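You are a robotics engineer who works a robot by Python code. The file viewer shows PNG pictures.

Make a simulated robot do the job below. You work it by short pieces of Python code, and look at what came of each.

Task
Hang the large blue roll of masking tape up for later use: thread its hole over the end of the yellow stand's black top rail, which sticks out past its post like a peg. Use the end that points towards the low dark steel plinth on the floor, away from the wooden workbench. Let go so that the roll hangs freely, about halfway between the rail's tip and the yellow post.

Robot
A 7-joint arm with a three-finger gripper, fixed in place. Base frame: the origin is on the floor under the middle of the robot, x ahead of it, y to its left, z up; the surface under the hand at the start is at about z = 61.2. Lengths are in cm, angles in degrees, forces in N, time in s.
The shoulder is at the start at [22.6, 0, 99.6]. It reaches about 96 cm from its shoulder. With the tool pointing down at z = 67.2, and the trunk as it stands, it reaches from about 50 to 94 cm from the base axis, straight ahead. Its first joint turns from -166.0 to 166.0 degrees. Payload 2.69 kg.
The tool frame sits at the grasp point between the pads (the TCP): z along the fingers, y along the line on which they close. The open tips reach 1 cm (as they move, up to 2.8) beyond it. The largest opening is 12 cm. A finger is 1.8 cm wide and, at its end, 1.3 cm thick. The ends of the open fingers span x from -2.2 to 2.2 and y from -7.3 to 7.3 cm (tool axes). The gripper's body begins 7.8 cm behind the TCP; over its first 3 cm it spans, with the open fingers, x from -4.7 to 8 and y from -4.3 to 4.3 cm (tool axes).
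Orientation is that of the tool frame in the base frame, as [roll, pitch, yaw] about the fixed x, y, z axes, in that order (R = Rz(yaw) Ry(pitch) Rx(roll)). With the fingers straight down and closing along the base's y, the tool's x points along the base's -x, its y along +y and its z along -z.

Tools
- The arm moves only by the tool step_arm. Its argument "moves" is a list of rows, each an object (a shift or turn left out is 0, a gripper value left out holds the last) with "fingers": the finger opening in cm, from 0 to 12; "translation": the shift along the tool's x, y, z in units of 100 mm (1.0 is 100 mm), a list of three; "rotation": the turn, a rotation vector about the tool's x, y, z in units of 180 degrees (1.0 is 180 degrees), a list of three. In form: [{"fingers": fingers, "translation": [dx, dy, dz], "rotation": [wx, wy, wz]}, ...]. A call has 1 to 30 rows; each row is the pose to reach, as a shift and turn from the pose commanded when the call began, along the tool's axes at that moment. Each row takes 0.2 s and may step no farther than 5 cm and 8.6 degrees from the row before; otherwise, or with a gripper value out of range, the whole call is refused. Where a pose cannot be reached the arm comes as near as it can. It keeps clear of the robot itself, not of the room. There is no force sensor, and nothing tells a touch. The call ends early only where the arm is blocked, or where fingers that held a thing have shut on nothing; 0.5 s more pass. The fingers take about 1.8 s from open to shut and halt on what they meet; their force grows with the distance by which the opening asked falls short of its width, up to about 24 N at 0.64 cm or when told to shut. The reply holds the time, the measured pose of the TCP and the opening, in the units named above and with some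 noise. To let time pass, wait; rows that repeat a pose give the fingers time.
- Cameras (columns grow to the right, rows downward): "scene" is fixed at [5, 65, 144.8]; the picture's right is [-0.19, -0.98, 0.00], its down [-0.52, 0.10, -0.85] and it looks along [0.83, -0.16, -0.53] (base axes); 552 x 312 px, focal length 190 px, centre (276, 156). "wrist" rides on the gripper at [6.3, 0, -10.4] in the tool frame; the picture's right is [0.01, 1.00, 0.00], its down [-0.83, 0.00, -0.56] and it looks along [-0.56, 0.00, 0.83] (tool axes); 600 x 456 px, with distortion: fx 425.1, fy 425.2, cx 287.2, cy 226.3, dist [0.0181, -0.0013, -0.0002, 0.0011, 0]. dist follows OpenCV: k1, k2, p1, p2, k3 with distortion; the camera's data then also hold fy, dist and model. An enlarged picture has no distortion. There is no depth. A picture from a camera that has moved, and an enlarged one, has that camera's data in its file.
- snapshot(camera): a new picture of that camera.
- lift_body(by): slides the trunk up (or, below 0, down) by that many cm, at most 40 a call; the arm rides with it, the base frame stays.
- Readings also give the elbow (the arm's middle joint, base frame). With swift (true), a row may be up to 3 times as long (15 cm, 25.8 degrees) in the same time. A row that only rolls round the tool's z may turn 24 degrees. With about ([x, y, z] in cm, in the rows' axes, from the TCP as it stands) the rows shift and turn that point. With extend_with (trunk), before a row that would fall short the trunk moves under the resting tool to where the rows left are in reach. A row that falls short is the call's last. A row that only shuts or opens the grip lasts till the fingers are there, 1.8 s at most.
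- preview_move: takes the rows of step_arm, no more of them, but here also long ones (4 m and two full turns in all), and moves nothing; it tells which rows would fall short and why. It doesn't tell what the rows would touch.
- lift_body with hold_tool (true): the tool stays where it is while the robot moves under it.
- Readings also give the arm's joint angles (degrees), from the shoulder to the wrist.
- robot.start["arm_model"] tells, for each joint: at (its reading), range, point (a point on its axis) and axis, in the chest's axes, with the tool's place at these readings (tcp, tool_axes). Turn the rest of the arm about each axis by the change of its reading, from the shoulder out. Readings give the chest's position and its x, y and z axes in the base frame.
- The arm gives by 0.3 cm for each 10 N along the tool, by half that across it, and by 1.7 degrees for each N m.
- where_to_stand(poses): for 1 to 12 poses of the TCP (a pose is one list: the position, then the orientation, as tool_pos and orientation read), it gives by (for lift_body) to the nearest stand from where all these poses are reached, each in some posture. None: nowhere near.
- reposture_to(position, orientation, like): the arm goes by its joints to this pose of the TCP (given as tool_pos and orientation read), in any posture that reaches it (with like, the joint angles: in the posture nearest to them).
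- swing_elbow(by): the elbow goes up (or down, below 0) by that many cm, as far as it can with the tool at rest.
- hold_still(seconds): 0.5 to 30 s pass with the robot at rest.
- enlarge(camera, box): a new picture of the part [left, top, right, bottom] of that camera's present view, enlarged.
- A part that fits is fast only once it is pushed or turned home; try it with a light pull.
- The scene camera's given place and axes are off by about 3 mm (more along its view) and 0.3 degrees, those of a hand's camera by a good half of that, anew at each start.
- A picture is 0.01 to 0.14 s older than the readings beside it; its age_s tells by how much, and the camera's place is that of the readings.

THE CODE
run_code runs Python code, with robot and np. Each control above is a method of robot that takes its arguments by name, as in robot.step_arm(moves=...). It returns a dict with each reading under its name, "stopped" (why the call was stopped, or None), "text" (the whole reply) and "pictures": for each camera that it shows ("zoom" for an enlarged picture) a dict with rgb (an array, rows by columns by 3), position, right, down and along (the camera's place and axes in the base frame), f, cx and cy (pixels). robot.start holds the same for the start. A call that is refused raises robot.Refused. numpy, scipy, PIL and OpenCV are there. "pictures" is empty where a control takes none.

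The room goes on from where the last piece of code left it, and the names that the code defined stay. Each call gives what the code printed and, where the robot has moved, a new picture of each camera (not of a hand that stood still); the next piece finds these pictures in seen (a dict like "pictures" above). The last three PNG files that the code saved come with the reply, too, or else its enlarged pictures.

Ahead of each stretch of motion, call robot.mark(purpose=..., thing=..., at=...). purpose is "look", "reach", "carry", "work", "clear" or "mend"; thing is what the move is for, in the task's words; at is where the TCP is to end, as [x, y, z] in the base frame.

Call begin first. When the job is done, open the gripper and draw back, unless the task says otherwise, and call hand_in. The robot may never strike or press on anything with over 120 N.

Request:
begin()

```text
The code runs in /workdir/runs/start0.
clock: 0.0
tool_pos: [48.56, -0.06, 111.82]
orientation: [180.0, 0.0, -179.9]
finger_gap: 11.97
joint angles: [70.2, 115.7, -40.6, 115.9, -40.4, 115.2, -110.5]
elbow: [35.39, -28.64, 117.42]
trunk travel left (down, up): [-57.3, 4.1]
chest position: [12.55, 0.07, 99.5]
chest axes: [[1.0, 0.0, 0.0], [0.0, 1.0, 0.0], [0.0, 0.0, 1.0]]
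at 0 s; pictures: scene, wrist
```

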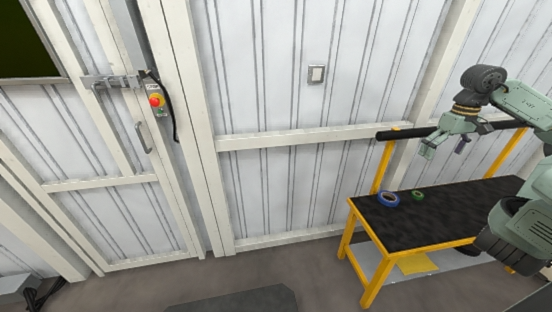

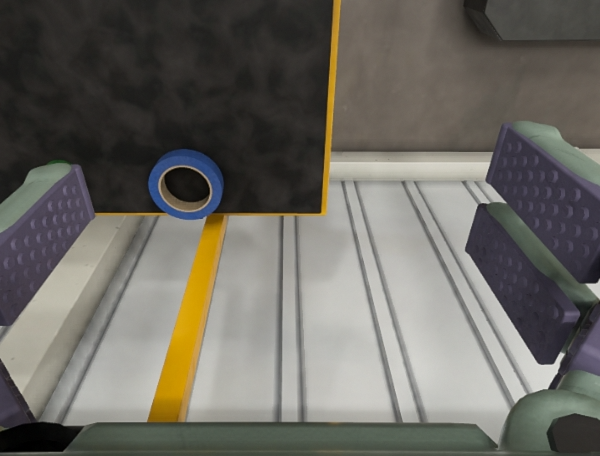

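```python
import json
from PIL import Image
s=robot.start
for k,v in s.items():
    if k not in('pictures','text'): print(k,v)
for c,p in s['pictures'].items():
    print(c,{k:v for k,v in p.items() if k!='rgb'})
z1=robot.enlarge(camera='scene',box=[340,100,460,220])
z2=robot.enlarge(camera='scene',box=[365,175,435,220])
z3=robot.enlarge(camera='wrist',box=[130,130,250,240])
for z in (z1,z2,z3):
    p=z['pictures']['zoom'];print({k:v for k,v in p.items() if k!='rgb'},p['rgb'].shape)
```

```text
stopped None
clock 0.0
tool_pos [48.56, -0.06, 111.82]
orientation [180.0, 0.0, -179.9]
finger_gap 11.97
joint angles [70.2, 115.7, -40.6, 115.9, -40.4, 115.2, -110.5]
elbow [35.39, -28.64, 117.42]
trunk travel left (down, up) [-57.3, 4.1]
chest position [12.55, 0.07, 99.5]
chest axes [[1.0, 0.0, 0.0], [0.0, 1.0, 0.0], [0.0, 0.0, 1.0]]
arm_model {'at': [70.17, 115.7, -40.59, 115.94, -40.4, 115.16, -110.49], 'range': [[-164.0, 164.0], [-66.0, 124.0], [-147.0, 147.0], [2.0, 147.0], [-164.0, 164.0], [-115.0, 115.0], [-172.0, 172.0]], 'point': [[10.0, 0.0, 10.0], [10.0, 0.0, 0.0], [13.3, -9.15, 4.68], [22.77, -28.64, 18.02], [28.15, -20.75, 25.36], [35.9, 0.01, 35.78], [35.9, 0.01, 28.78]], 'axis': [[0.0, 0.0, -1.0], [-0.9407, -0.3392, 0.0], [0.3057, -0.8477, 0.4336], [-0.8101, 0.0078, 0.5863], [0.3163, 0.8478, 0.4256], [-0.9369, 0.3496, -0.0003], [0.0005, 0.0004, -1.0]], 'slides': [False, False, False, False, False, False, False], 'tcp': [35.91, 0.02, 12.24], 'tool_axes': [[-1.0, -0.0004, -0.0005], [-0.0004, 1.0, 0.0004], [0.0005, 0.0004, -1.0]]}
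scene {'position': array([  5. ,  65. , 144.8]), 'right': array([-0.1861, -0.9825,  0.    ]), 'down': array([-0.522 ,  0.0989, -0.8472]), 'along': array([ 0.8324, -0.1577, -0.5313]), 'f': 190.3, 'cx': 276.0, 'cy': 156.0, 'age_s': 0.108}
wrist {'position': array([4.2360e+01, 8.0000e-02, 1.2212e+02]), 'right': array([-0.0043,  1.    ,  0.0012]), 'down': array([0.832 , 0.0028, 0.5548]), 'along': array([ 0.5548,  0.0034, -0.832 ]), 'f': 425.1, 'cx': 287.2, 'cy': 226.3, 'fy': 425.2, 'dist': array([ 0.0181, -0.0013, -0.0002,  0.0011,  0.    ]), 'model': 'radial', 'age_s': 0.108}
{'position': array([  5. ,  65. , 144.8]), 'right': array([-0.1861, -0.9825,  0.    ]), 'down': array([-0.522 ,  0.0989, -0.8472]), 'along': array([ 0.8324, -0.1577, -0.5313]), 'f': 494.9, 'cx': -46.4, 'cy': 145.6, 'age_s': 0.108} (312, 552, 3)
{'position': array([  5. ,  65. , 144.8]), 'right': array([-0.1861, -0.9825,  0.    ]), 'down': array([-0.522 ,  0.0989, -0.8472]), 'along': array([ 0.8324, -0.1577, -0.5313]), 'f': 1319.7, 'cx': -583.7, 'cy': -131.7, 'age_s': 0.108} (312, 552, 3)
{'position': array([4.2360e+01, 8.0000e-02, 1.2212e+02]), 'right': array([-0.0043,  1.    ,  0.0012]), 'down': array([0.832 , 0.0028, 0.5548]), 'along': array([ 0.5548,  0.0034, -0.832 ]), 'f': 1752.4, 'cx': 700.1, 'cy': 396.5, 'age_s': 0.108} (453, 600, 3)
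at 0 s; pictures: 002_zoom.png, 003_zoom.png, 004_zoom.png
```

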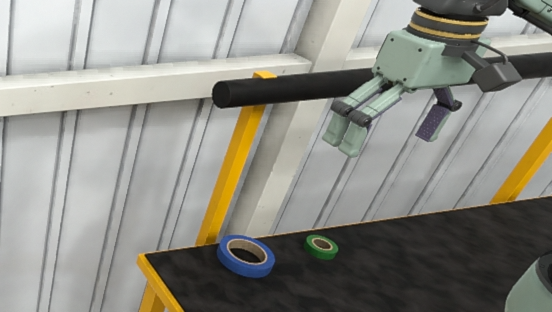

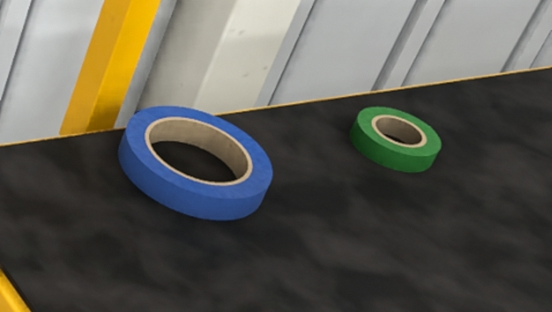

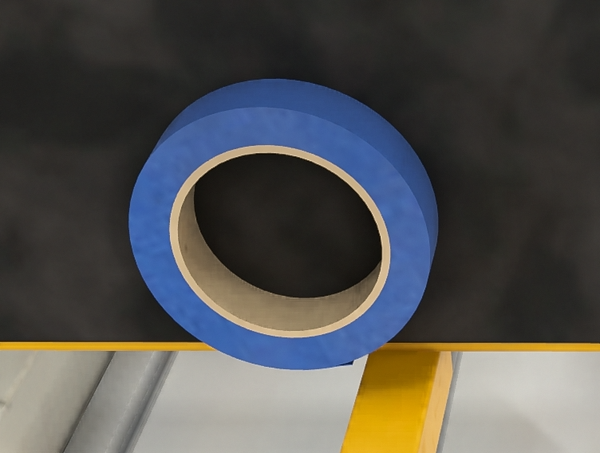

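```python
import cv2
def ray(p,u,v):
    if 'dist' in p and p.get('dist') is not None:
        K=np.array([[p['f'],0,p['cx']],[0,p.get('fy',p['f']),p['cy']],[0,0,1]])
        x,y=cv2.undistortPoints(np.array([[[u,v]]],float),K,np.array(p['dist']))[0,0]
    else:
        x=(u-p['cx'])/p['f'];y=(v-p['cy'])/p['f']
    d=p['along']+x*p['right']+y*p['down'];return np.array(p['position']),d/np.linalg.norm(d)
def onplane(p,u,v,val,ax=2):
    o,d=ray(p,u,v);return o+d*(val-o[ax])/d[ax]
def proj(p,X):
    X=np.atleast_2d(X)-p['position'];c=np.stack([X@p['right'],X@p['down'],X@p['along']],1)
    if 'dist' in p and p.get('dist') is not None:
        K=np.array([[p['f'],0,p['cx']],[0,p.get('fy',p['f']),p['cy']],[0,0,1]])
        return cv2.projectPoints(c,np.zeros(3),np.zeros(3),K,np.array(p['dist']))[0][:,0]
    return np.stack([p['cx']+p['f']*c[:,0]/c[:,2],p['cy']+p['f']*c[:,1]/c[:,2]],1)
def tri(*rs):
    A=np.zeros((3,3));b=np.zeros(3)
    for o,d in rs:
        M=np.eye(3)-np.outer(d,d);A+=M;b+=M@o
    X=np.linalg.solve(A,b)
    return X,[np.linalg.norm(np.cross(X-o,d)) for o,d in rs]
def save(p,name,sc=2):
    im=Image.fromarray(p['rgb'] if isinstance(p,dict) else p);im.resize((int(im.width*sc),int(im.height*sc)),Image.LANCZOS).save(name)
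Z1,Z2,Z3=[z['pictures']['zoom'] for z in (z1,z2,z3)]
Z4=robot.enlarge(camera='scene',box=[365,115,435,155])['pictures']['zoom']
Z5=robot.enlarge(camera='scene',box=[320,100,552,312])['pictures']['zoom']
Z6=robot.enlarge(camera='wrist',box=[110,170,350,440])['pictures']['zoom']
save(Z4,'a.png');save(Z5,'b.png');save(Z6,'c.png',2)
```

```text
at 0 s; pictures: a.png, b.png, c.png
```

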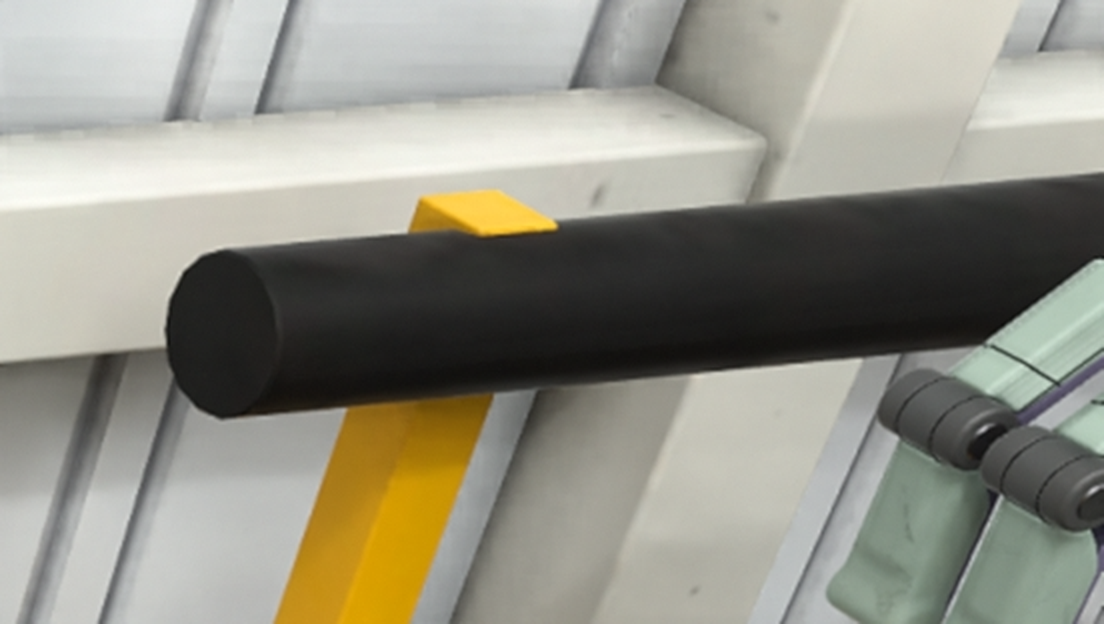

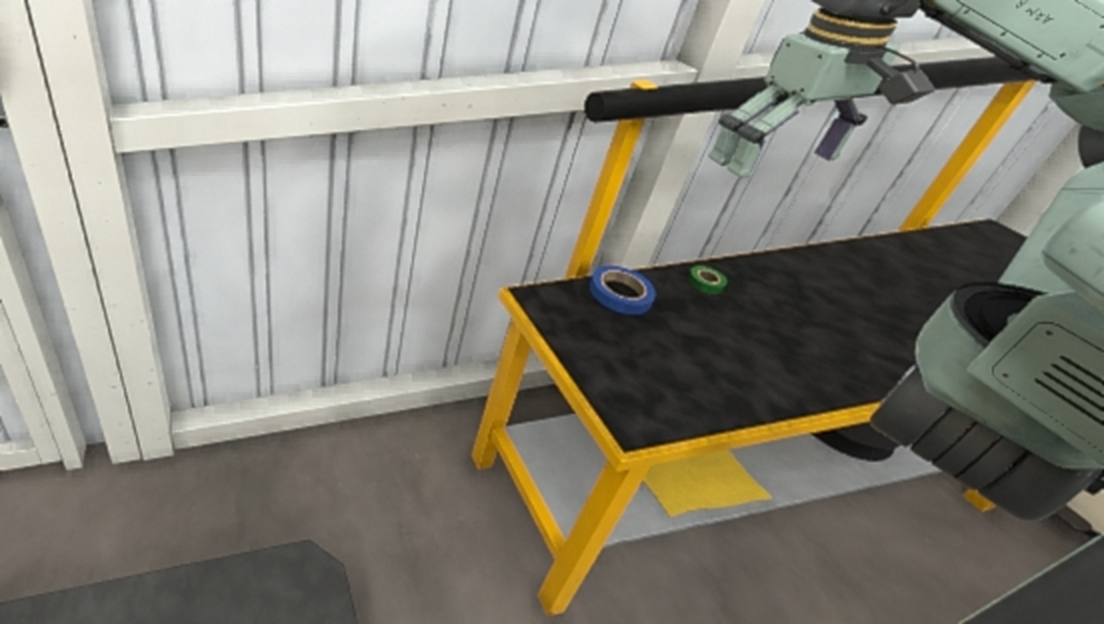

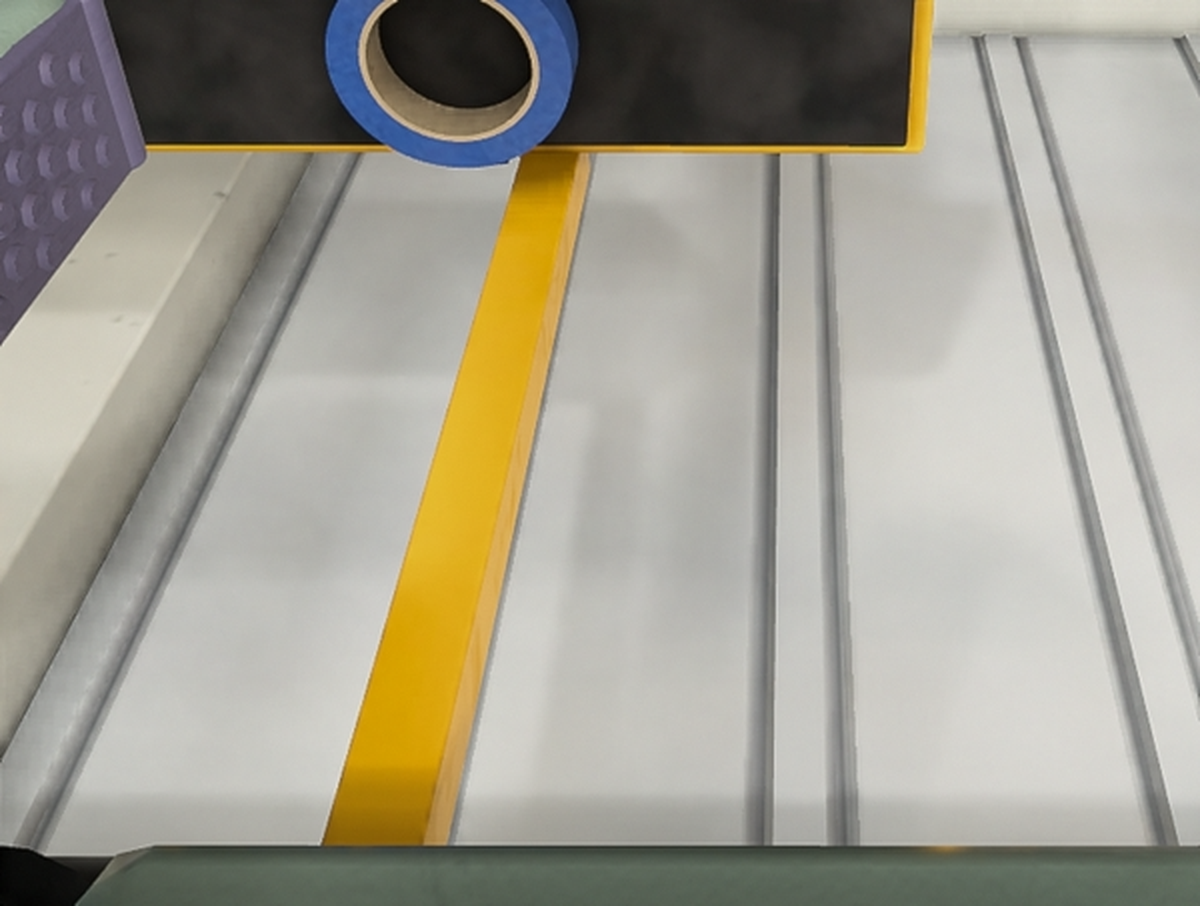

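```python
W0=s['pictures']['wrist'];S0=s['pictures']['scene']
np.set_printoptions(precision=2,suppress=True)
print('table corner',tri(ray(Z6,923/2,152/2),ray(Z5,500/2,290/2)))
print('corner planes',onplane(Z6,923/2,152/2,61.2),onplane(Z5,250,145,61.2))
print('front corner',onplane(Z5,617/2,459/2,61.2),'far',onplane(Z5,990/2,220/2,61.2))
print('edge',onplane(Z6,150/2,150/2,61.2),onplane(W0,340,0,61.2))
print('post base',[onplane(Z6,u/2,152/2,61.2) for u in (520,578,591)])
from scipy.optimize import least_squares
def edgepts(p,kind):
    hsv=cv2.cvtColor(p['rgb'],cv2.COLOR_RGB2HSV).astype(int)
    m=((hsv[...,0]>100)&(hsv[...,0]<125)&(hsv[...,1]>110)&(hsv[...,2]>50)).astype(np.uint8)
    cs,h=cv2.findContours(m,cv2.RETR_CCOMP,cv2.CHAIN_APPROX_NONE)
    cs=sorted(cs,key=cv2.contourArea,reverse=True)
    return cs[0][:,0],cs[1][:,0]
def circ(P):
    A=np.c_[2*P[:,:2],np.ones(len(P))];b=(P[:,:2]**2).sum(1);x=np.linalg.lstsq(A,b,rcond=None)[0]
    r=np.sqrt(x[2]+x[0]**2+x[1]**2);return x[:2],r,np.std(np.linalg.norm(P[:,:2]-x[:2],axis=1))
for zt in (63.2,63.6,64,64.4):
  for p in (Z2,Z3):
    o,i=edgepts(p,0)
    print(zt,circ(np.array([onplane(p,u,v,zt) for u,v in i])))
for zt in(63.6,):
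    print([onplane(Z3,u,v,zt) for u,v in [(129,225),(270,107),(431,250),(300,369)]])
print(onplane(Z3,275,79,61.2),onplane(Z3,438,225,61.2))
# post & rail
for x in (80,82,84,86,88):
    print(x,'tip',onplane(Z4,222/2,333/2,x,0),'top',onplane(Z4,230/2,249/2,x,0),onplane(Z4,225/2,418/2,x,0),'axis',onplane(Z4,900/2,273/2,x,0),'post top',onplane(Z4,480/2,236/2,x,0),onplane(Z4,422/2,196/2,x,0))
```

```text
table corner (array([80.4 ,  6.82, 61.17]), [np.float64(0.2857425980284446), np.float64(0.2857425980284441)])
corner planes [80.7  6.9 61.2] [80.    6.87 61.2 ]
front corner [43.55  7.07 61.2 ] far [  79.65 -121.68   61.2 ]
edge [ 80.72 -31.9   61.2 ] [48.53  6.85 61.2 ]
post base [array([ 80.77, -13.35,  61.2 ]), array([ 80.76, -10.43,  61.2 ]), array([80.76, -9.78, 61.2 ])]
63.2 (array([ 75.02, -17.3 ]), np.float64(4.3356941149780885), np.float64(0.04813499405404198))
63.2 (array([ 74.72, -15.75]), np.float64(4.22894733820535), np.float64(0.011801774878480758))
63.6 (array([ 74.68, -16.9 ]), np.float64(4.3144407124545), np.float64(0.047899038200835936))
63.6 (array([ 74.5 , -15.64]), np.float64(4.2002375803083565), np.float64(0.011721654207207952))
64 (array([ 74.34, -16.5 ]), np.float64(4.29318730993007), np.float64(0.04766308234763027))
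64 (array([ 74.28, -15.54]), np.float64(4.171527822410475), np.float64(0.011641533535935332))
64.4 (array([ 73.99, -16.09]), np.float64(4.271933907406669), np.float64(0.0474271264944232))
64.4 (array([ 74.06, -15.43]), np.float64(4.142818064513572), np.float64(0.011561412864662212))
[array([ 73.69, -21.22,  63.6 ]), array([ 68.86, -15.28,  63.6 ]), array([74.73, -9.94, 63.6 ]), array([ 80.13, -15.57,  63.6 ])]
[ 68.82 -15.57  61.2 ] [74.94 -9.98 61.2 ]
80 tip [ 80.    -1.7  102.44] top [ 80.    -1.02 105.44] [80.   -2.83 99.24] axis [ 80.   -27.05 102.35] post top [ 80.   -10.07 105.12] [ 80.    -7.39 106.73]
82 tip [ 82.    -3.48 101.31] top [ 82.    -2.78 104.39] [82.   -4.64 98.03] axis [ 82.   -29.5  101.21] post top [ 82.   -12.08 104.07] [ 82.    -9.32 105.71]
84 tip [ 84.    -5.26 100.18] top [ 84.    -4.54 103.34] [84.   -6.45 96.82] axis [ 84.   -31.96 100.08] post top [ 84.   -14.08 103.01] [ 84.   -11.25 104.7 ]
86 tip [86.   -7.04 99.05] top [ 86.    -6.3  102.29] [86.   -8.26 95.6 ] axis [ 86.   -34.41  98.95] post top [ 86.   -16.08 101.95] [ 86.   -13.18 103.68]
88 tip [88.   -8.82 97.92] top [ 88.    -8.06 101.24] [ 88.   -10.07  94.39] axis [ 88.   -36.87  97.82] post top [ 88.   -18.08 100.89] [ 88.   -15.11 102.67]
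at 0 s; pictures: none, as the robot has not moved
```

```python
from scipy.spatial.transform import Rotation as Ro, Slerp
def fitroll(p,z0=61.2,x0=(74.5,-15.6,5.65,2.5,4.2),mask=None):
    o,i=edgepts(p,0)
    if mask is not None: o=o[mask(o)]
    o=o[::3];i=i[::3]
    Do=np.array([ray(p,u,v)[1] for u,v in o]);Di=np.array([ray(p,u,v)[1] for u,v in i]);O=np.array(p['position'])
    def res(q):
        c=q[:2];ds=[]
        for z in np.linspace(z0,z0+q[3],12):
            P=O+Do*((z-O[2])/Do[:,2])[:,None];ds.append(np.linalg.norm(P[:,:2]-c,axis=1))
        P=O+Di*((z0+q[3]-O[2])/Di[:,2])[:,None]
        return np.r_[np.min(ds,0)-q[2],np.linalg.norm(P[:,:2]-c,axis=1)-q[4]]
    r=least_squares(res,x0,loss='soft_l1',f_scale=0.03);return r.x,np.std(r.fun)
print(fitroll(Z3),fitroll(Z2))
print('wall foot',onplane(W0,400,152,0),onplane(Z5,300/2,425/2,0),onplane(Z5,180/2,448/2,0))
# rail angular radius
o,d1=ray(Z4,300/2,243/2);_,d2=ray(Z4,1000/2,182/2);_,d3=ray(Z4,300/2,411/2);_,d4=ray(Z4,900/2,354/2)
n1=np.cross(d1,d2);n1/=np.linalg.norm(n1);n2=np.cross(d3,d4);n2/=np.linalg.norm(n2)
print(n1*100,n2*100,np.degrees(np.arccos(n1@n2)),'radius at x=81',np.hypot(76,43)*np.sin(np.arccos(n1@n2)/2))
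for x in (88,90,92,94,96,100):print(x,onplane(Z4,765/2,140/2,x,0),onplane(Z4,660/2,85/2,x,0))
def Rof(r): return Ro.from_euler('xyz',r['orientation'],degrees=True)
R0=Ro.from_matrix(np.diag([-1.,1,-1]))
th=18
Rg=Ro.from_euler('y',-th,degrees=True)*R0
Rh=Ro.from_euler('x',-90,degrees=True)*Rg
print(Rg.as_matrix(),Rh.as_matrix())
cur=[np.array(s['tool_pos']),Rof(s)]
def rows(poses,f=None):
    out=[]
    for k,(P,R) in enumerate(poses):
        r={'translation':(cur[1].inv().apply(np.array(P)-cur[0])/10).tolist(),'rotation':((cur[1].inv()*R).as_rotvec()/np.pi).tolist()}
        if f is not None:r['fingers']=f
        out.append(r)
    return out
plan=[([72,-15.6,71],Rg),([74.3,-15.6,63.3],Rg),([72,-13,72],Rg),([76,5,100],Rh),([81,2,102],Rh),([81,-6.5,102],Rh),([81,-6.5,100.5],Rh),([68,0,100.5],Rh)]
print(robot.preview_move(moves=rows(plan))['text'])
```

```text
(array([ 74.41, -15.61,   5.63,   2.55,   4.19]), np.float64(0.02587399795343729)) (array([ 74.48, -16.75,   5.59,   2.58,   4.31]), np.float64(0.06557165268876487))
wall foot [96.11 35.27  0.  ] [96.93 45.19  0.  ] [96.38 78.28  0.  ]
[-46.47  -0.   -88.54] [-51.79   0.19 -85.54] 3.502126408336843 radius at x=81 2.6682806368672267
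88 [ 88.   -28.49 103.73] [ 88.   -23.19 106.19]
90 [ 90.   -30.74 102.74] [ 90.   -25.31 105.26]
92 [ 92.   -32.99 101.75] [ 92.   -27.44 104.33]
94 [ 94.   -35.25 100.76] [ 94.   -29.56 103.4 ]
96 [ 96.   -37.5   99.77] [ 96.   -31.69 102.46]
100 [100.   -42.    97.79] [100.   -35.94 100.6 ]
[[-0.95  0.    0.31]
 [ 0.    1.    0.  ]
 [-0.31  0.   -0.95]] [[-0.95  0.    0.31]
 [-0.31  0.   -0.95]
 [-0.   -1.   -0.  ]]
would fall short: row 4, 5, 6, 7, 8 (row 4: joint 2, 6 at its end (1 is at the shoulder); short by 8.3 cm and 22.0 degrees; another posture of the arm reaches the last pose; with extend_with the robot looks for a place from which the rows are in reach)
at 0 s; pictures: scene, wrist
```

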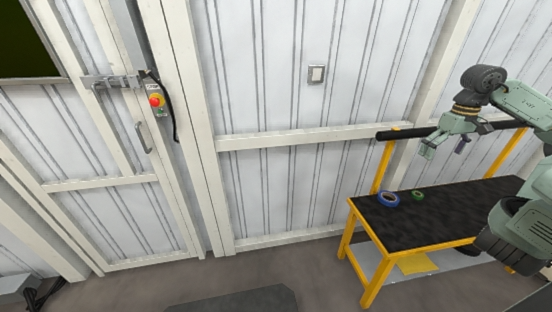

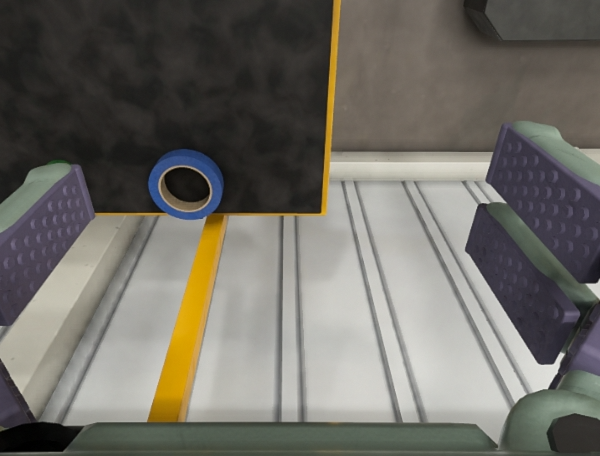

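```python
am=s['arm_model'];AT=np.array(am['at']);RG=np.array(am['range']);PT=np.array(am['point']);AX=np.array(am['axis']);AX/=np.linalg.norm(AX,axis=1)[:,None]
CH=np.array(s['chest position'])
def rot(a,t):
    K=np.array([[0,-a[2],a[1]],[a[2],0,-a[0]],[-a[1],a[0],0]]);return np.eye(3)+np.sin(t)*K+(1-np.cos(t))*K@K
def fk(q,dz=0):
    R=np.eye(3);t=np.zeros(3);pts=[]
    for i in range(7):
        pts.append(R@PT[i]+t)
        Ri=rot(AX[i],np.radians(q[i]-AT[i]));t=R@(PT[i]-Ri@PT[i])+t;R=R@Ri
    c=CH+[0,0,dz]
    return R@np.array(am['tcp'])+t+c,R@np.array(am['tool_axes']).T,np.array(pts)+c
def ik3(P,R,q3,q0,dz=0):
    M=R.as_matrix()
    def res(x):
        q=np.insert(x,2,q3);p,r,_=fk(q,dz);return np.r_[p-P,30*Ro.from_matrix(r@M.T).as_rotvec()]
    r=least_squares(res,np.delete(q0,2));return np.insert(r.x,2,q3),r.cost
np.set_printoptions(precision=1,suppress=True,linewidth=150)
for th in (18,30):
  Rg=Ro.from_euler('y',-th,degrees=True)*R0;Rh=Ro.from_euler('x',-90,degrees=True)*Rg
  for name,P,R,q0 in (('grasp',[74.3,-15.6,63.3],Rg,[30,110,0,90,0,10,-160]),('pre',[81,2,102],Rh,[0,120,0,80,-90,90,-160]),('on',[81,-7,100.5],Rh,[0,120,0,80,-90,90,-160])):
    for q3 in (-60,-40,-20,0,20,40,60):
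        q,c=ik3(np.array(P),R,q3,np.array(q0,float));print(th,name,q,round(c,2),fk(q)[2][3])
```

```text
18 grasp [153.4 259.5 -60.  105.6 -71.7 -55.7 -87. ] 0.0 [ 55.9  13.3 104.4]
18 grasp [ 225.8  -37.6  -40.   276.8   25.8   93.8 -182.2] 0.0 [ 34.8 -15.7  69.4]
18 grasp [ 213.1  -33.4  -20.   276.8   15.4   96.8 -190.2] 0.0 [ 36.2 -10.2  67.6]
18 grasp [ 379.4   20.9    0.   105.6  186.3  109.3 -196.4] 0.0 [37.7 -5.3 67.1]
18 grasp [-144.1  235.9   20.   105.6 -247.    -9.2   38.8] 0.0 [ 48.9 -17.5 116.9]
18 grasp [-187.   -37.6   40.   276.8  -14.4   97.  -213.8] 0.0 [42.   4.7 69.3]
18 grasp [-114.6  259.5   60.   105.6 -102.2   44.9 -133.9] 0.0 [ 40.2 -31.1 104.3]
18 pre [  11.6   67.4  -60.    87.9 -231.3  129.9 -215.7] 0.0 [56.4 -3.7 87.3]
18 pre [  1.1  56.4 -40.   88.  -71.  242.7 -44. ] 0.0 [54.   1.7 81.8]
18 pre [-11.7  50.4 -20.   88.  -84.4 254.3 -46.7] 0.0 [51.5  7.3 79.1]
18 pre [-205.4  223.5    0.    87.9  -85.1  455.6 -138.3] 0.0 [ 47.2  11.8 123.2]
18 pre [ -39.2   50.4   20.    88.  -106.4  -84.7  -44.8] 0.0 [46.4 18.  79.1]
18 pre [-225.8  -66.4   40.   294.5 -125.3   77.8 -209. ] 0.0 [43.2 24.5 82.6]
18 pre [-233.4  -75.    60.   294.5 -145.1   70.  -200.7] 0.0 [40.6 29.4 88.5]
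18 on [  23.4   62.4  -60.    96.  -410.4  236.3 -396. ] 0.0 [ 53.8 -10.1  84.4]
18 on [ 11.9  50.8 -40.   96.  112.1 110.8 135.4] 0.0 [52.  -3.8 78.9]
18 on [-184.8  -56.   -20.   286.4 -255.9  261.3  -36.6] 0.0 [50.5  1.2 76.6]
18 on [ 163.3  -54.3    0.   286.4  -89.2   88.9 -217.9] 0.0 [48.6  7.9 75.6]
18 on [-31.4  44.9  20.   96.  -98.4 -78.8 -48.4] 0.0 [46.9 13.5 76.3]
18 on [-219.3  -61.3   40.   286.4 -117.9   69.1 -213. ] 0.0 [44.6 21.  79.9]
18 on [-345.4  111.8   60.   286.4   42.1  117.6 -157.4] 0.0 [ 53.5 -11.1 114.5]
30 grasp [ 151.2  263.   -60.   112.7  -50.1  -60.9 -101. ] 0.0 [ 55.5  14.7 102.1]
30 grasp [ 230.5  -29.5  -40.   269.7   23.3   82.7 -186. ] 0.0 [ 30.6 -13.3  66.9]
30 grasp [ 216.4  -25.7  -20.   269.7   16.5   85.2 -193.1] 0.0 [32.  -8.4 65.6]
30 grasp [ 381.4   13.4    0.   112.7  190.6   97.8 -197.3] 0.0 [33.5 -4.2 65.3]
30 grasp [-140.9  236.4   20.   112.7    5.8  -13.8 -217.5] 0.0 [ 48.  -19.1 116.6]
30 grasp [-123.8  245.1   40.   112.7   44.5  -22.  -269.9] 0.0 [ 43.2 -26.7 112.2]
30 grasp [-108.4  263.    60.   112.7 -125.6   40.1 -119.2] 0.0 [ 36.8 -33.1 102.1]
30 pre [  16.    63.   -60.    99.7 -228.5  122.7 -217.8] 0.0 [55.  -6.  84.7]
30 pre [   3.9   50.9  -40.    99.7 -246.1  109.5 -227.3] 0.0 [52.3  0.3 78.9]
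30 pre [-10.4  44.8 -20.   99.8 -77.4 262.1 -51.2] 0.0 [49.6  6.2 76.3]
30 pre [-25.6  42.9   0.   99.8 -86.5 272.7 -52.7] 0.0 [47.  11.8 75.5]
30 pre [ -13.2  129.8   20.   282.7 -104.6  264.2 -325.5] 0.0 [ 47.7   4.7 125.1]
30 pre [-229.3  -61.5   40.   282.7 -115.3   65.7 -217.3] 0.0 [40.6 24.5 80. ]
30 pre [-238.4  -71.5   60.   282.7 -136.    55.2 -208.6] 0.0 [37.6 30.3 86.4]
30 on [  28.2   57.7  -60.   106.9 -226.7  115.3 -218.3] 0.0 [ 51.6 -12.   81.7]
30 on [ 133.   222.7  -40.   106.9  -86.1   60.8 -125.5] 0.0 [ 42.2  17.8 124.1]
30 on [-182.6  -50.7  -20.   275.5 -249.1  270.2  -41.6] 0.0 [48.3  0.  74.1]
30 on [ -15.9   37.7    0.   106.9 -258.4   81.9 -235.4] 0.0 [46.4  6.9 73.2]
30 on [-31.9  39.5  20.  106.9 -85.6 288.1 -56.9] 0.0 [44.8 12.5 73.8]
30 on [-164.8  222.7   40.   106.9 -116.9  101.  -133.6] 0.0 [ 48.6  -4.7 124.1]
30 on [-231.5  -67.    60.   275.5 -124.6   45.7 -216. ] 0.0 [40.3 27.4 83.8]
at 0 s; pictures: none, as the robot has not moved
```

```python
def wrap(a):return (a+180)%360-180
def ikq3(P,R,q3,dz=0,sg=1):
    M=R.as_matrix();Wc=np.array(P)-23.54*M[:,2]
    r=least_squares(lambda x:fk([x[0],x[1],q3,x[2],0,0,0],dz)[2][5]-Wc,[-0.5*np.sin(np.radians(q3))*90,80+45*np.cos(np.radians(q3)),90])
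    q=np.array([r.x[0],r.x[1],q3,r.x[2],0,0,0]);best=None
    for a in (-120,0,120):
        r2=least_squares(lambda x:(fk(np.r_[q[:4],x],dz)[1]-M).ravel(),[a,60*sg,-100])
        if r2.cost<1e-5:break
    x=wrap(r2.x)
    if x[1]*sg<0:x=wrap(np.array([x[0]+180,-x[1],x[2]+180]))
    q[4:]=x;return q
def marg(q):return min((q-RG[:,0]).min(),(RG[:,1]-q).min())
for th in (18,30,40):
  Rg=Ro.from_euler('y',-th,degrees=True)*R0;Rh=Ro.from_euler('x',-90,degrees=True)*Rg
  for name,P,R in (('grasp',[74.3,-15.6,63.3],Rg),('pre',[81,1,102],Rh),('on',[81,-7,100.5],Rh)):
    for q3 in (-140,-100,-60,-40,-20,0,20,40,60,90):
        q=ikq3(P,R,q3);print(th,name,q,round(marg(q)),fk(q)[2][3])
```

```text
18 grasp [  51.7  116.2 -140.   105.6  -89.6   24.7 -130.3] 7 [ 45.1 -24.8 113. ]
18 grasp [  74.3   75.9 -100.   105.6 -116.8   69.6 -144.2] 28 [ 35.3 -32.4  90.2]
18 grasp [  65.4   33.8  -60.   105.6 -148.9  101.6 -173. ] -1 [ 34.3 -18.2  70.6]
18 grasp [167.2 243.8 -40.  105.6  97.   35.9  86.8] -120 [ 55.7   5.3 113. ]
18 grasp [182.9 235.9 -20.  105.6  85.7  20.1  86. ] -112 [ 54.1  -2.7 116.9]
18 grasp [  19.4   20.9    0.   105.6 -173.7  109.3  163.6] -10 [37.7 -5.3 67.1]
18 grasp [  2.9  21.9  20.  105.6 179.5 109.6 157.1] -15 [39.  -2.  67.3]
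18 grasp [-12.8  25.6  40.  105.6 171.4 109.1 149.4] -7 [40.6  1.9 68.2]
18 grasp [-26.6  33.8  60.  105.6 160.  106.4 138.6] 4 [43.1  6.9 70.6]
18 grasp [-36.7  62.3  90.  105.6 133.4  90.  113.8] 25 [50.2 16.3 82.8]
18 pre [   2.3  129.8 -140.    89.  -107.6  115.3 -140.3] -6 [ 52.    1.1 120.5]
18 pre [  19.2  103.2 -100.    89.  -155.5  138.6 -165.5] -24 [ 56.9  -8.2 107.1]
18 pre [ 12.9  67.  -60.   89.  128.8 129.4 144.1] -14 [56.2 -4.5 87.1]
18 pre [  2.3  55.9 -40.   89.  109.3 116.7 135.7] -2 [53.9  1.1 81.5]
18 pre [-10.6  49.9 -20.   89.   96.1 105.  132.9] 10 [51.5  6.7 78.8]
18 pre [-24.5  48.    0.   89.   85.2  94.4 132.8] 21 [49.1 12.1 78.1]
18 pre [-38.4  49.9  20.   89.   74.4  84.  134.6] 31 [46.6 17.5 78.8]
18 pre [-51.3  55.9  40.   89.   61.3  72.9 139.2] 33 [43.9 23.1 81.5]
18 pre [-61.9  67.   60.   89.   42.6  61.5 148.9] 23 [41.2 28.5 87.1]
18 pre [-69.1  93.6  90.   89.   -3.5  52.  179.9] -8 [ 38.7  32.4 101.7]
18 on [  11.9  131.6 -140.    96.  -111.1  109.9 -137.2] -8 [ 51.1  -3.6 121.4]
18 on [  30.4  102.5 -100.    96.  -157.4  134.3 -164.5] -19 [ 54.7 -14.8 106.7]
18 on [ 23.4  62.4 -60.   96.  129.7 123.7 144. ] -9 [ 53.8 -10.1  84.4]
18 on [ 11.9  50.8 -40.   96.  112.1 110.8 135.4] 4 [52.  -3.8 78.9]
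18 on [ -1.9  44.9 -20.   96.  100.5  99.4 132. ] 16 [50.2  2.2 76.3]
18 on [-16.7  43.1   0.   96.   91.   89.1 130.9] 26 [48.6  7.9 75.6]
18 on [-31.4  44.9  20.   96.   81.6  78.8 131.6] 36 [46.9 13.5 76.3]
18 on [-45.2  50.8  40.   96.   70.   67.3 134.6] 37 [45.  19.5 78.9]
18 on [-56.7  62.4  60.   96.   52.3  54.2 142.9] 29 [43.  25.7 84.4]
18 on [ -64.7   91.6   90.    96.    -1.8   40.7 -179.8] -8 [ 41.1  31.1 100.5]
30 grasp [  56.2  114.9 -140.   112.7 -135.5   22.   -89.9] 7 [ 43.2 -26.7 112.2]
30 grasp [  82.3   67.5 -100.   112.7 -131.7   65.  -143.7] 28 [ 30.4 -32.2  85.2]
30 grasp [  71.6   23.2  -60.   112.7 -156.    92.4  179.6] -8 [ 30.4 -13.9  67.1]
30 grasp [166.6 245.1 -40.  112.7 125.6  42.4  60.9] -121 [ 55.9   5.7 112.2]
30 grasp [183.7 236.4 -20.  112.7 128.9  28.5  42.9] -112 [ 54.2  -3.2 116.6]
30 grasp [  21.4   13.4    0.   112.7 -169.4   97.7  162.7] -5 [33.5 -4.2 65.3]
30 grasp [   3.7   14.2   20.   112.7 -172.8   98.4  158.4] -9 [34.5 -1.9 65.4]
30 grasp [ -13.4   16.8   40.   112.7 -177.1   98.9  153.2] -13 [35.7  0.9 65.8]
30 grasp [-28.8  23.2  60.  112.7 176.1  98.8 144.9] -12 [37.8  5.  67.1]
30 grasp [-41.1  51.4  90.  112.7 153.8  91.1 116.7] 10 [46.1 15.9 77. ]
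30 pre [   5.2  136.  -140.   100.7 -111.7  106.2 -136.9] -12 [ 49.6  -0.1 123.5]
30 pre [  24.8  106.1 -100.   100.7 -154.3  131.6 -163.2] -17 [ 55.5 -11.4 108.9]
30 pre [ 17.3  62.6 -60.  100.7 131.8 122.1 142. ] -7 [54.7 -6.8 84.5]
30 pre [  5.2  50.5 -40.  100.7 114.4 108.8 132.4] 6 [52.1 -0.3 78.7]
30 pre [ -9.3  44.3 -20.  100.7 103.3  97.2 128.4] 18 [49.5  5.7 76.1]
30 pre [-24.5  42.4   0.  100.7  94.4  86.7 126.7] 28 [47.  11.2 75.3]
30 pre [-39.8  44.3  20.  100.7  85.5  76.1 126.7] 39 [44.4 16.8 76.1]
30 pre [-54.2  50.5  40.  100.7  74.5  64.  129. ] 43 [41.6 22.7 78.7]
30 pre [-66.4  62.6  60.  100.7  57.   49.6 136.7] 35 [38.5 28.9 84.5]
30 pre [ -75.    94.4   90.   100.7   -5.5   34.3 -178.6] -7 [ 35.3  33.8 102.2]
30 on [  15.2  137.3 -140.   106.9 -116.9  101.  -133.6] -13 [ 48.6  -4.6 124.1]
30 on [  36.4  105.1 -100.   106.9 -157.7  126.5 -162.9] -11 [ 52.7 -17.8 108.3]
30 on [ 28.2  57.7 -60.  106.9 133.3 115.3 141.7] 0 [ 51.6 -12.   81.7]
30 on [ 15.2  45.4 -40.  106.9 118.3 102.5 132. ] 13 [49.7 -4.9 76.2]
30 on [  0.   39.5 -20.  106.9 108.9  91.6 127.2] 23 [48.   1.3 73.8]
30 on [-15.9  37.7   0.  106.9 101.6  81.9 124.6] 33 [46.4  6.9 73.2]
30 on [-31.9  39.5  20.  106.9  94.4  71.9 123.1] 40 [44.8 12.5 73.8]
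30 on [-47.   45.4  40.  106.9  85.6  60.1 123.1] 40 [43.  18.7 76.2]
30 on [-60.   57.7  60.  106.9  71.3  44.6 127.1] 40 [40.9 25.7 81.7]
30 on [ -69.4   92.    90.   106.9   -3.3   22.5 -178.5] -7 [ 38.5  32.5 100.7]
40 grasp [  60.1  111.5 -140.   116.7 -167.    28.3  -65.4] -3 [ 41.7 -28.7 110.2]
40 grasp [  90.3   56.1 -100.   116.7 -144.1   61.7 -148.9] 20 [ 25.9 -29.5  78.9]
40 grasp [  77.3   13.   -60.   116.7 -159.7   83.1  171. ] 1 [27.7 -8.9 64.8]
40 grasp [166.2 248.5 -40.  116.7 142.6  53.3  48.2] -125 [ 56.6   6.1 110.2]
40 grasp [184.5 239.  -20.  116.7 144.9  42.   27.5] -115 [ 54.9  -3.7 115.2]
40 grasp [  23.2    7.1    0.   116.7 -165.3   86.3  160.9] -1 [29.9 -3.1 64.2]
40 grasp [   4.5    7.5   20.   116.7 -166.7   86.9  158.5] -3 [30.4 -1.8 64.3]
40 grasp [-119.9  248.5   40.   116.7 -167.    28.3  -65.4] -125 [ 41.7 -28.7 110.2]
40 grasp [ -31.    13.    60.   116.7 -171.4   88.4  150.5] -7 [32.6  2.5 64.8]
40 grasp [-46.2  37.7  90.  116.7 173.3  88.9 125.2] -9 [40.3 13.5 71. ]
40 pre [   8.1  140.8 -140.   109.4 -116.9   98.3 -133.8] -17 [ 47.5  -1.2 125.7]
40 pre [  30.   108.9 -100.   109.4 -154.2  124.3 -161.5] -9 [ 54.  -14.  110.6]
40 pre [ 21.4  59.  -60.  109.4 135.8 115.3 140.5] 0 [53.2 -8.7 82.5]
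40 pre [  8.1  46.3 -40.  109.4 120.5 102.3 129.7] 13 [50.5 -1.6 76.6]
40 pre [ -7.4  40.1 -20.  109.4 111.1  91.3 124.3] 24 [47.9  4.6 74.1]
40 pre [-23.6  38.3   0.  109.4 103.9  81.4 121.2] 34 [45.5 10.1 73.4]
40 pre [-39.9  40.1  20.  109.4  97.   71.1 119.3] 38 [43.1 15.6 74.1]
40 pre [-55.3  46.3  40.  109.4  88.6  58.9 118.6] 38 [40.3 21.7 76.6]
40 pre [-68.7  59.   60.  109.4  74.8  42.5 121.7] 38 [36.9 28.6 82.5]
40 pre [ -78.5   95.2   90.   109.4   -9.9   19.2 -174.7] -3 [ 33.2  34.5 102.8]
40 on [  18.6  141.7 -140.   114.9 -123.8   93.5 -130.3] -18 [ 46.4  -5.6 126.1]
40 on [  41.9  107.5 -100.   114.9 -158.8  118.4 -161.6] -3 [ 50.5 -20.4 109.8]
40 on [ 32.7  53.8 -60.  114.9 138.1 107.6 139.9] 7 [ 49.5 -13.6  79.7]
40 on [ 18.6  41.3 -40.  114.9 125.4  95.5 128.9] 20 [47.7 -6.  74.3]
40 on [  2.6  35.5 -20.  114.9 118.   85.7 122.8] 29 [46.2  0.2 72.1]
40 on [-194.2  211.3    0.   114.9 -111.9   76.  -121.1] -87 [ 43.6   5.4 128.4]
40 on [-177.4  212.9   20.   114.9 -117.    84.2 -124.9] -89 [ 44.9   0.3 127.9]
40 on [-47.   41.3  40.  114.9 101.4  56.7 112. ] 32 [41.8 17.4 74.3]
40 on [-61.1  53.8  60.  114.9  92.8  40.6 109.4] 32 [39.8 24.9 79.7]
40 on [ -71.7   92.4   90.   114.9  -10.5    6.9 -171.6] 0 [ 37.2  33.1 101. ]
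at 0 s; pictures: none, as the robot has not moved
```

```python
import time
for th in (35,40,45,50):
  for ph in (-30,-15,0,15,30):
    Rg=Ro.from_euler('y',-th,degrees=True)*R0;Rh=Ro.from_euler('y',ph,degrees=True)*Ro.from_euler('x',-90,degrees=True)*Rg
    plan=[([71,-15.6,70],Rg),([74.3,-15.6,63.7],Rg),([72,-13,72],Rg),([76,1,97],Rh),([81,0.5,102],Rh),([81,-6.5,102],Rh),([81,-6.5,100.5],Rh),([70,-3,100.5],Rh)]
    r=robot.preview_move(moves=rows(plan));print(th,ph,r['text'][:150].split('\n')[0])
print(r.keys())
```

```text
35 -30 would fall short: row 4, 5, 6, 7, 8 (row 4: joint 2, 6 at its end (1 is at the shoulder); short by 6.7 cm and 22.0 degrees; another posture of the arm
35 -15 would fall short: row 4, 5, 6, 7, 8 (row 4: joint 2, 6 at its end (1 is at the shoulder); short by 5.2 cm and 16.0 degrees; another posture of the arm
35 0 would fall short: row 4, 5, 6, 8 (row 4: joint 2, 6 at its end (1 is at the shoulder); short by 3.6 cm and 11.0 degrees; another posture of the arm re
35 15 would fall short: row 4, 5, 8 (row 4: joint 2, 6 at its end (1 is at the shoulder); short by 1.9 cm and 6.0 degrees; another posture of the arm reache
35 30 would fall short: row 4, 5, 6, 7, 8 (row 4: joint 2, 6 at its end (1 is at the shoulder); short by 0.5 cm and 2.0 degrees; another posture of the arm 
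40 -30 would fall short: row 4, 5, 6, 7, 8 (row 4: joint 2, 6 at its end (1 is at the shoulder); short by 6.8 cm and 22.0 degrees; another posture of the arm
40 -15 would fall short: row 4, 5, 6, 7, 8 (row 4: joint 2, 6 at its end (1 is at the shoulder); short by 4.9 cm and 15.0 degrees; another posture of the arm
40 0 would fall short: row 4, 5, 8 (row 4: joint 2, 6 at its end (1 is at the shoulder); short by 2.8 cm and 8.0 degrees; another posture of the arm reache
40 15 would fall short: row 4, 8 (row 4: joint 2, 6 at its end (1 is at the shoulder); short by 0.4 cm and 1.0 degrees; another posture of the arm reaches t
40 30 would fall short: row 5, 6, 7, 8 (row 5: joint 2, 7 at its end (1 is at the shoulder); short by 1.7 cm and 0.0 degrees; another posture of the arm rea
45 -30 would fall short: row 4, 5, 6, 7, 8 (row 4: joint 2, 6 at its end (1 is at the shoulder); short by 6.8 cm and 23.0 degrees; another posture of the arm
45 -15 would fall short: row 4, 5, 6, 8 (row 4: joint 2, 6 at its end (1 is at the shoulder); short by 4.5 cm and 14.0 degrees; another posture of the arm re
45 0 would fall short: row 4, 8 (row 4: joint 2, 6 at its end (1 is at the shoulder); short by 1.8 cm and 6.0 degrees; another posture of the arm reaches t
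45 15 would fall short: row 8 (row 8: joint 2, 6 at its end (1 is at the shoulder); short by 2.1 cm and 1.0 degrees; another posture of the arm reaches the 
45 30 would fall short: row 5, 6, 7, 8 (row 5: joint 2, 7 at its end (1 is at the shoulder); short by 2.1 cm and 0.0 degrees; another posture of the arm rea
50 -30 would fall short: row 4, 5, 6, 7, 8 (row 4: joint 2, 6 at its end (1 is at the shoulder); short by 6.9 cm and 23.0 degrees; another posture of the arm
50 -15 would fall short: row 4, 5, 8 (row 4: joint 2, 6 at its end (1 is at the shoulder); short by 4.1 cm and 14.0 degrees; another posture of the arm reach
50 0 would fall short: row 8 (row 8: joint 2, 6 at its end (1 is at the shoulder); short by 3.5 cm and 0.0 degrees; another posture of the arm reaches the 
50 15 every row is in reach
50 30 would fall short: row 5, 6, 7, 8 (row 5: joint 2, 7 at its end (1 is at the shoulder); short by 2.5 cm and 1.0 degrees; another posture of the arm rea
dict_keys(['stopped', 'text', 'would fall short', 'pictures'])
at 0 s; pictures: scene, wrist
```

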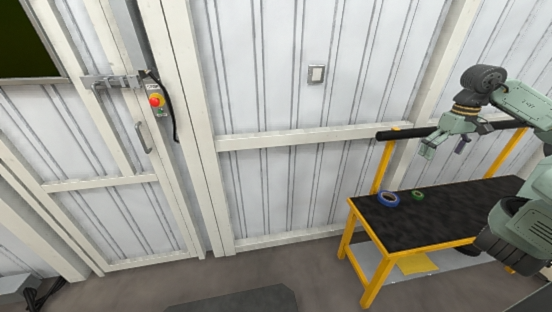

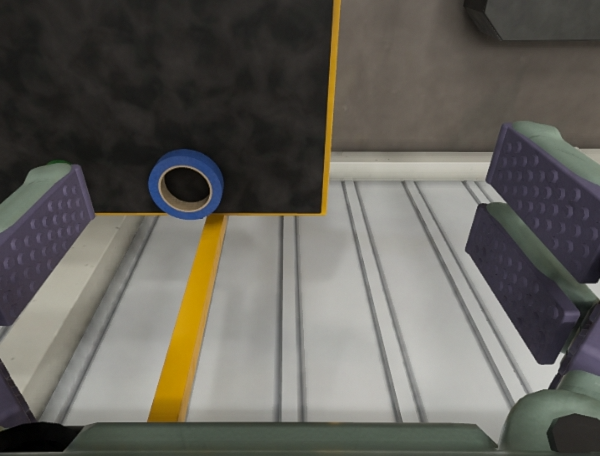

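```python
from scipy.optimize import minimize
def bestq(P,R,dz,q0=(20,120,-120,105,-135,108,-148)):
    M=R.as_matrix()
    def eq(x):
        p,r,_=fk(x[:7],dz);return np.r_[p-P,57*Ro.from_matrix(r@M.T).as_rotvec()]
    r=minimize(lambda x:-x[7],np.r_[q0,0],method='SLSQP',constraints=[{'type':'eq','fun':eq},{'type':'ineq','fun':lambda x:np.r_[x[:7]-RG[:,0]-x[7],RG[:,1]-x[:7]-x[7]]}],options={'maxiter':60})
    return r.x
for th in (30,35,40,45):
  for ph in (5,12,20):
    Rg=Ro.from_euler('y',-th,degrees=True)*R0;Rh=Ro.from_euler('y',ph,degrees=True)*Ro.from_euler('x',-90,degrees=True)*Rg
    xs=[bestq(np.array(P),Rh,4) for P in ([81,1.5,102],[81,-5.5,100.5],[76,-4,101.5])]
    print(th,ph,[round(x[7],1) for x in xs],xs[0][:7])
```

```text
30 5 [np.float64(-0.5), np.float64(1.4), np.float64(-2.8)] [  13.4  124.5 -126.   100.3 -121.4  115.5 -142.9]
30 12 [np.float64(-0.0), np.float64(2.0), np.float64(-2.1)] [  15.2  124.  -122.6   99.8 -120.2  115.  -150.4]
30 20 [np.float64(0.5), np.float64(2.6), np.float64(-1.4)] [  16.7  123.5 -119.4   98.8 -118.2  114.5 -158.8]
35 5 [np.float64(0.3), np.float64(2.5), np.float64(-1.8)] [  17.8  123.7 -121.5  104.8 -126.8  114.7 -144.1]
35 12 [np.float64(1.0), np.float64(3.3), np.float64(-0.9)] [  19.8  123.  -117.7  104.2 -125.2  114.  -151.7]
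35 20 [np.float64(1.7), np.float64(4.1), np.float64(0.0)] [  21.3  122.3 -114.2  103.  -122.6  113.3 -160.1]
40 5 [np.float64(1.5), np.float64(4.0), np.float64(-0.4)] [  22.1  122.5 -117.4  109.  -132.3  113.5 -145.8]
40 12 [np.float64(2.4), np.float64(5.1), np.float64(0.7)] [  24.2  121.6 -113.2  108.4 -130.1  112.6 -153.4]
40 20 [np.float64(3.2), np.float64(6.0), np.float64(1.8)] [  25.8  120.8 -109.3  107.1 -126.8  111.8 -161.8]
45 5 [np.float64(3.0), np.float64(6.0), np.float64(1.3)] [  26.5  121.  -113.5  113.  -137.8  112.  -147.9]
45 12 [np.float64(4.1), np.float64(7.3), np.float64(2.8)] [  28.7  119.9 -109.   112.4 -135.   110.9 -155.5]
45 20 [np.float64(5.1), np.float64(6.8), np.float64(4.0)] [  30.2  118.9 -104.8  110.9 -130.9  109.9 -163.9]
at 0 s; pictures: none, as the robot has not moved
```

```python
np.set_printoptions(precision=2,suppress=True,linewidth=150)
from scipy.interpolate import CubicSpline, PchipInterpolator
def path(wps,vmax=3.6,wmax=6.5,nmin=3):
    P=np.array([cur[0]]+[np.array(w[0],float) for w in wps]);Rs=Ro.concatenate([cur[1]]+[w[1] for w in wps])
    seg=[max(np.linalg.norm(P[i+1]-P[i])/vmax,np.degrees((Rs[i].inv()*Rs[i+1]).magnitude())/wmax,1e-3) for i in range(len(wps))]
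    T=np.r_[0,np.cumsum(seg)];fp=PchipInterpolator(T,P);fr=PchipInterpolator(T,(Rs[0].inv()*Rs).as_rotvec())
    n=max(nmin,int(np.ceil(T[-1]+2)))
    w=np.minimum(1,np.minimum(np.arange(1,n+1),np.arange(n,0,-1))/3.);t=np.cumsum(w)/w.sum()*T[-1]
    return [(fp(x),Rs[0]*Ro.from_rotvec(fr(x))) for x in t]
def show(r):
    print({k:r.get(k) for k in ('stopped','clock','tool_pos','orientation','finger_gap','joint angles','elbow','trunk travel left (down, up)')})
def go(wps,f=None,**kw):
    ps=path(wps,**kw);rw=rows(ps,f)
    pv=robot.preview_move(moves=rw)
    if 'every row' not in pv['text']:
        print('NOT MOVED',pv['text']);return None
    r=robot.step_arm(moves=rw);show(r)
    if r['stopped']: cur[:]=[np.array(r['tool_pos']),Rof(r)];print(r['text'])
    else: cur[:]=[np.array(ps[-1][0]),ps[-1][1]]
    print('err',np.array(r['tool_pos'])-cur[0],np.degrees((Rof(r)*cur[1].inv()).as_rotvec()))
    return r
def Rt(th):return Ro.from_euler('y',-th,degrees=True)*R0
robot.mark(purpose='reach',thing='large blue roll of masking tape',at=[74.3,-15.6,63.8])
r=go([([62,-6,102],Rt(30))],f=12)
if r:
    W1=r['pictures']['wrist']
```

```text
{'stopped': None, 'clock': 1.9, 'tool_pos': [62.22, -5.79, 101.88], 'orientation': [180.0, 30.1, -180.0], 'finger_gap': 11.97, 'joint angles': [78.6, 100.0, -51.9, 131.0, -82.0, 94.4, -123.6], 'elbow': [32.03, -33.87, 107.88], 'trunk travel left (down, up)': [-57.3, 4.1]}
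err [ 0.22  0.21 -0.12] [ 0.  -0.1  0. ]
Traceback (most recent call last):
  File "code9", line 27, in <module>
    W1=r['pictures']['wrist']
       ~~~~~~~~~~~~~^^^^^^^^^
KeyError: 'wrist'
at 2 s; pictures: scene, wrist
```

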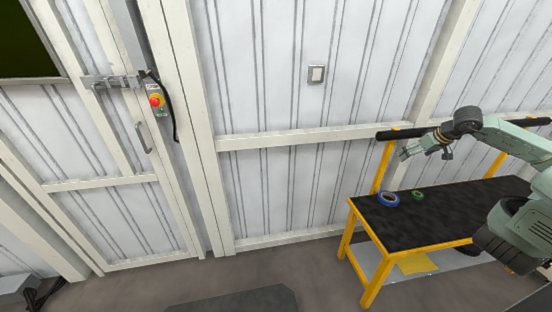

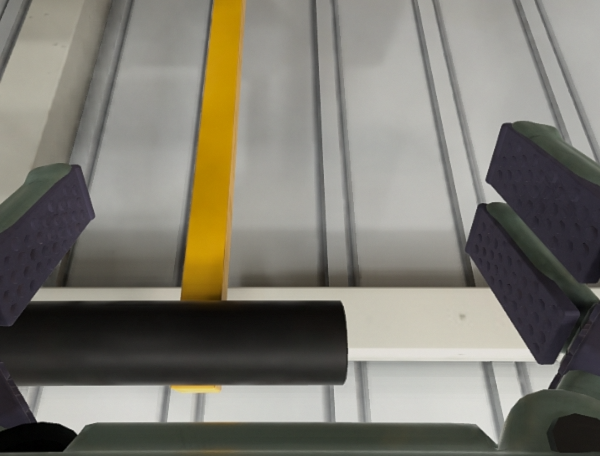

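```python
r=robot.snapshot(camera='wrist');show(r);W1=r['pictures']['wrist'];print(W1['position'],seen['wrist']['position'])
Z7=robot.enlarge(camera='wrist',box=[160,270,370,410])['pictures']['zoom'];save(Z7,'a.png')
def edge1(p,a,b,n=None):
    from scipy.ndimage import map_coordinates,gaussian_filter1d,gaussian_filter
    g=gaussian_filter(p['rgb'].astype(float).mean(2),0.8);a=np.array(a,float);b=np.array(b,float)
    n=int(np.linalg.norm(b-a)*10);t=np.linspace(0,1,n);q=a+t[:,None]*(b-a)
    v=map_coordinates(g,[q[:,1],q[:,0]],order=3,mode='nearest');d=np.abs(gaussian_filter1d(v,3,order=1));return q[np.argmax(d)]
railrays={'W1':[ray(W1,*edge1(W1,(u,295),(u,308))) for u in (50,100,150,250,300,335)]+[ray(W1,*edge1(W1,(u,378),(u,391))) for u in (60,100,150,250,300,325)],
'S':[ray(Z4,*edge1(Z4,(u,v-8),(u,v+8))) for u,v in ((150,121),(190,118),(320,106),(450,96),(520,90),(150,205),(300,192),(400,181))]}
def fitrail(keys,w=None,x0=(81,102,2.65)):
    def res(q):
        out=[]
        for k in keys:
            for o,d in railrays[k]:
                n=np.cross(d,[0,1,0]);n/=np.linalg.norm(n);out.append((abs((np.array([q[0],0,q[1]])-o)@n)-q[2])*(w or {}).get(k,1))
        return np.array(out)
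    r=least_squares(res,x0);return r.x,r.fun
print(fitrail(['W1','S']))
for x in (80,80.5,81,81.5):
    print(x,'tip',onplane(W1,344,302,x-0.5,0),onplane(W1,344,384,x+0.3,0),'post',onplane(W1,181,298,x,0),onplane(W1,221,298,x,0),onplane(W1,211,5,x,0),onplane(W1,239,5,x,0))
```

```text
{'stopped': None, 'clock': None, 'tool_pos': None, 'orientation': None, 'finger_gap': None, 'joint angles': None, 'elbow': None, 'trunk travel left (down, up)': None}
[ 51.43  -5.88 107.76] [ 51.43  -5.88 107.76]
(array([ 80.56, 102.11,   2.73]), array([-0.06, -0.05, -0.02,  0.02,  0.03,  0.04,  0.04,  0.03,  0.01, -0.02, -0.03, -0.06,  0.02,  0.  ,  0.  ,  0.01,  0.  ,  0.01,  0.01,  0.02]))
80 tip [79.5  -1.96 99.66] [ 80.3   -2.15 104.79] post [ 80.   -13.13  99.29] [ 80.   -10.37  99.28] [ 80.   -13.52  69.19] [ 80.   -10.73  69.16]
80.5 tip [80.   -1.89 99.51] [ 80.8   -2.09 104.74] post [ 80.5  -13.25  99.14] [ 80.5  -10.45  99.13] [ 80.5  -13.66  68.52] [ 80.5  -10.82  68.48]
81 tip [80.5  -1.82 99.37] [ 81.3   -2.02 104.68] post [ 81.   -13.38  98.99] [ 81.   -10.53  98.98] [ 81.   -13.79  67.84] [ 81.   -10.9   67.81]
81.5 tip [81.   -1.75 99.23] [ 81.8   -1.96 104.63] post [ 81.5  -13.51  98.84] [ 81.5  -10.61  98.83] [ 81.5  -13.92  67.17] [ 81.5  -10.99  67.13]
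at 2 s; pictures: a.png
```

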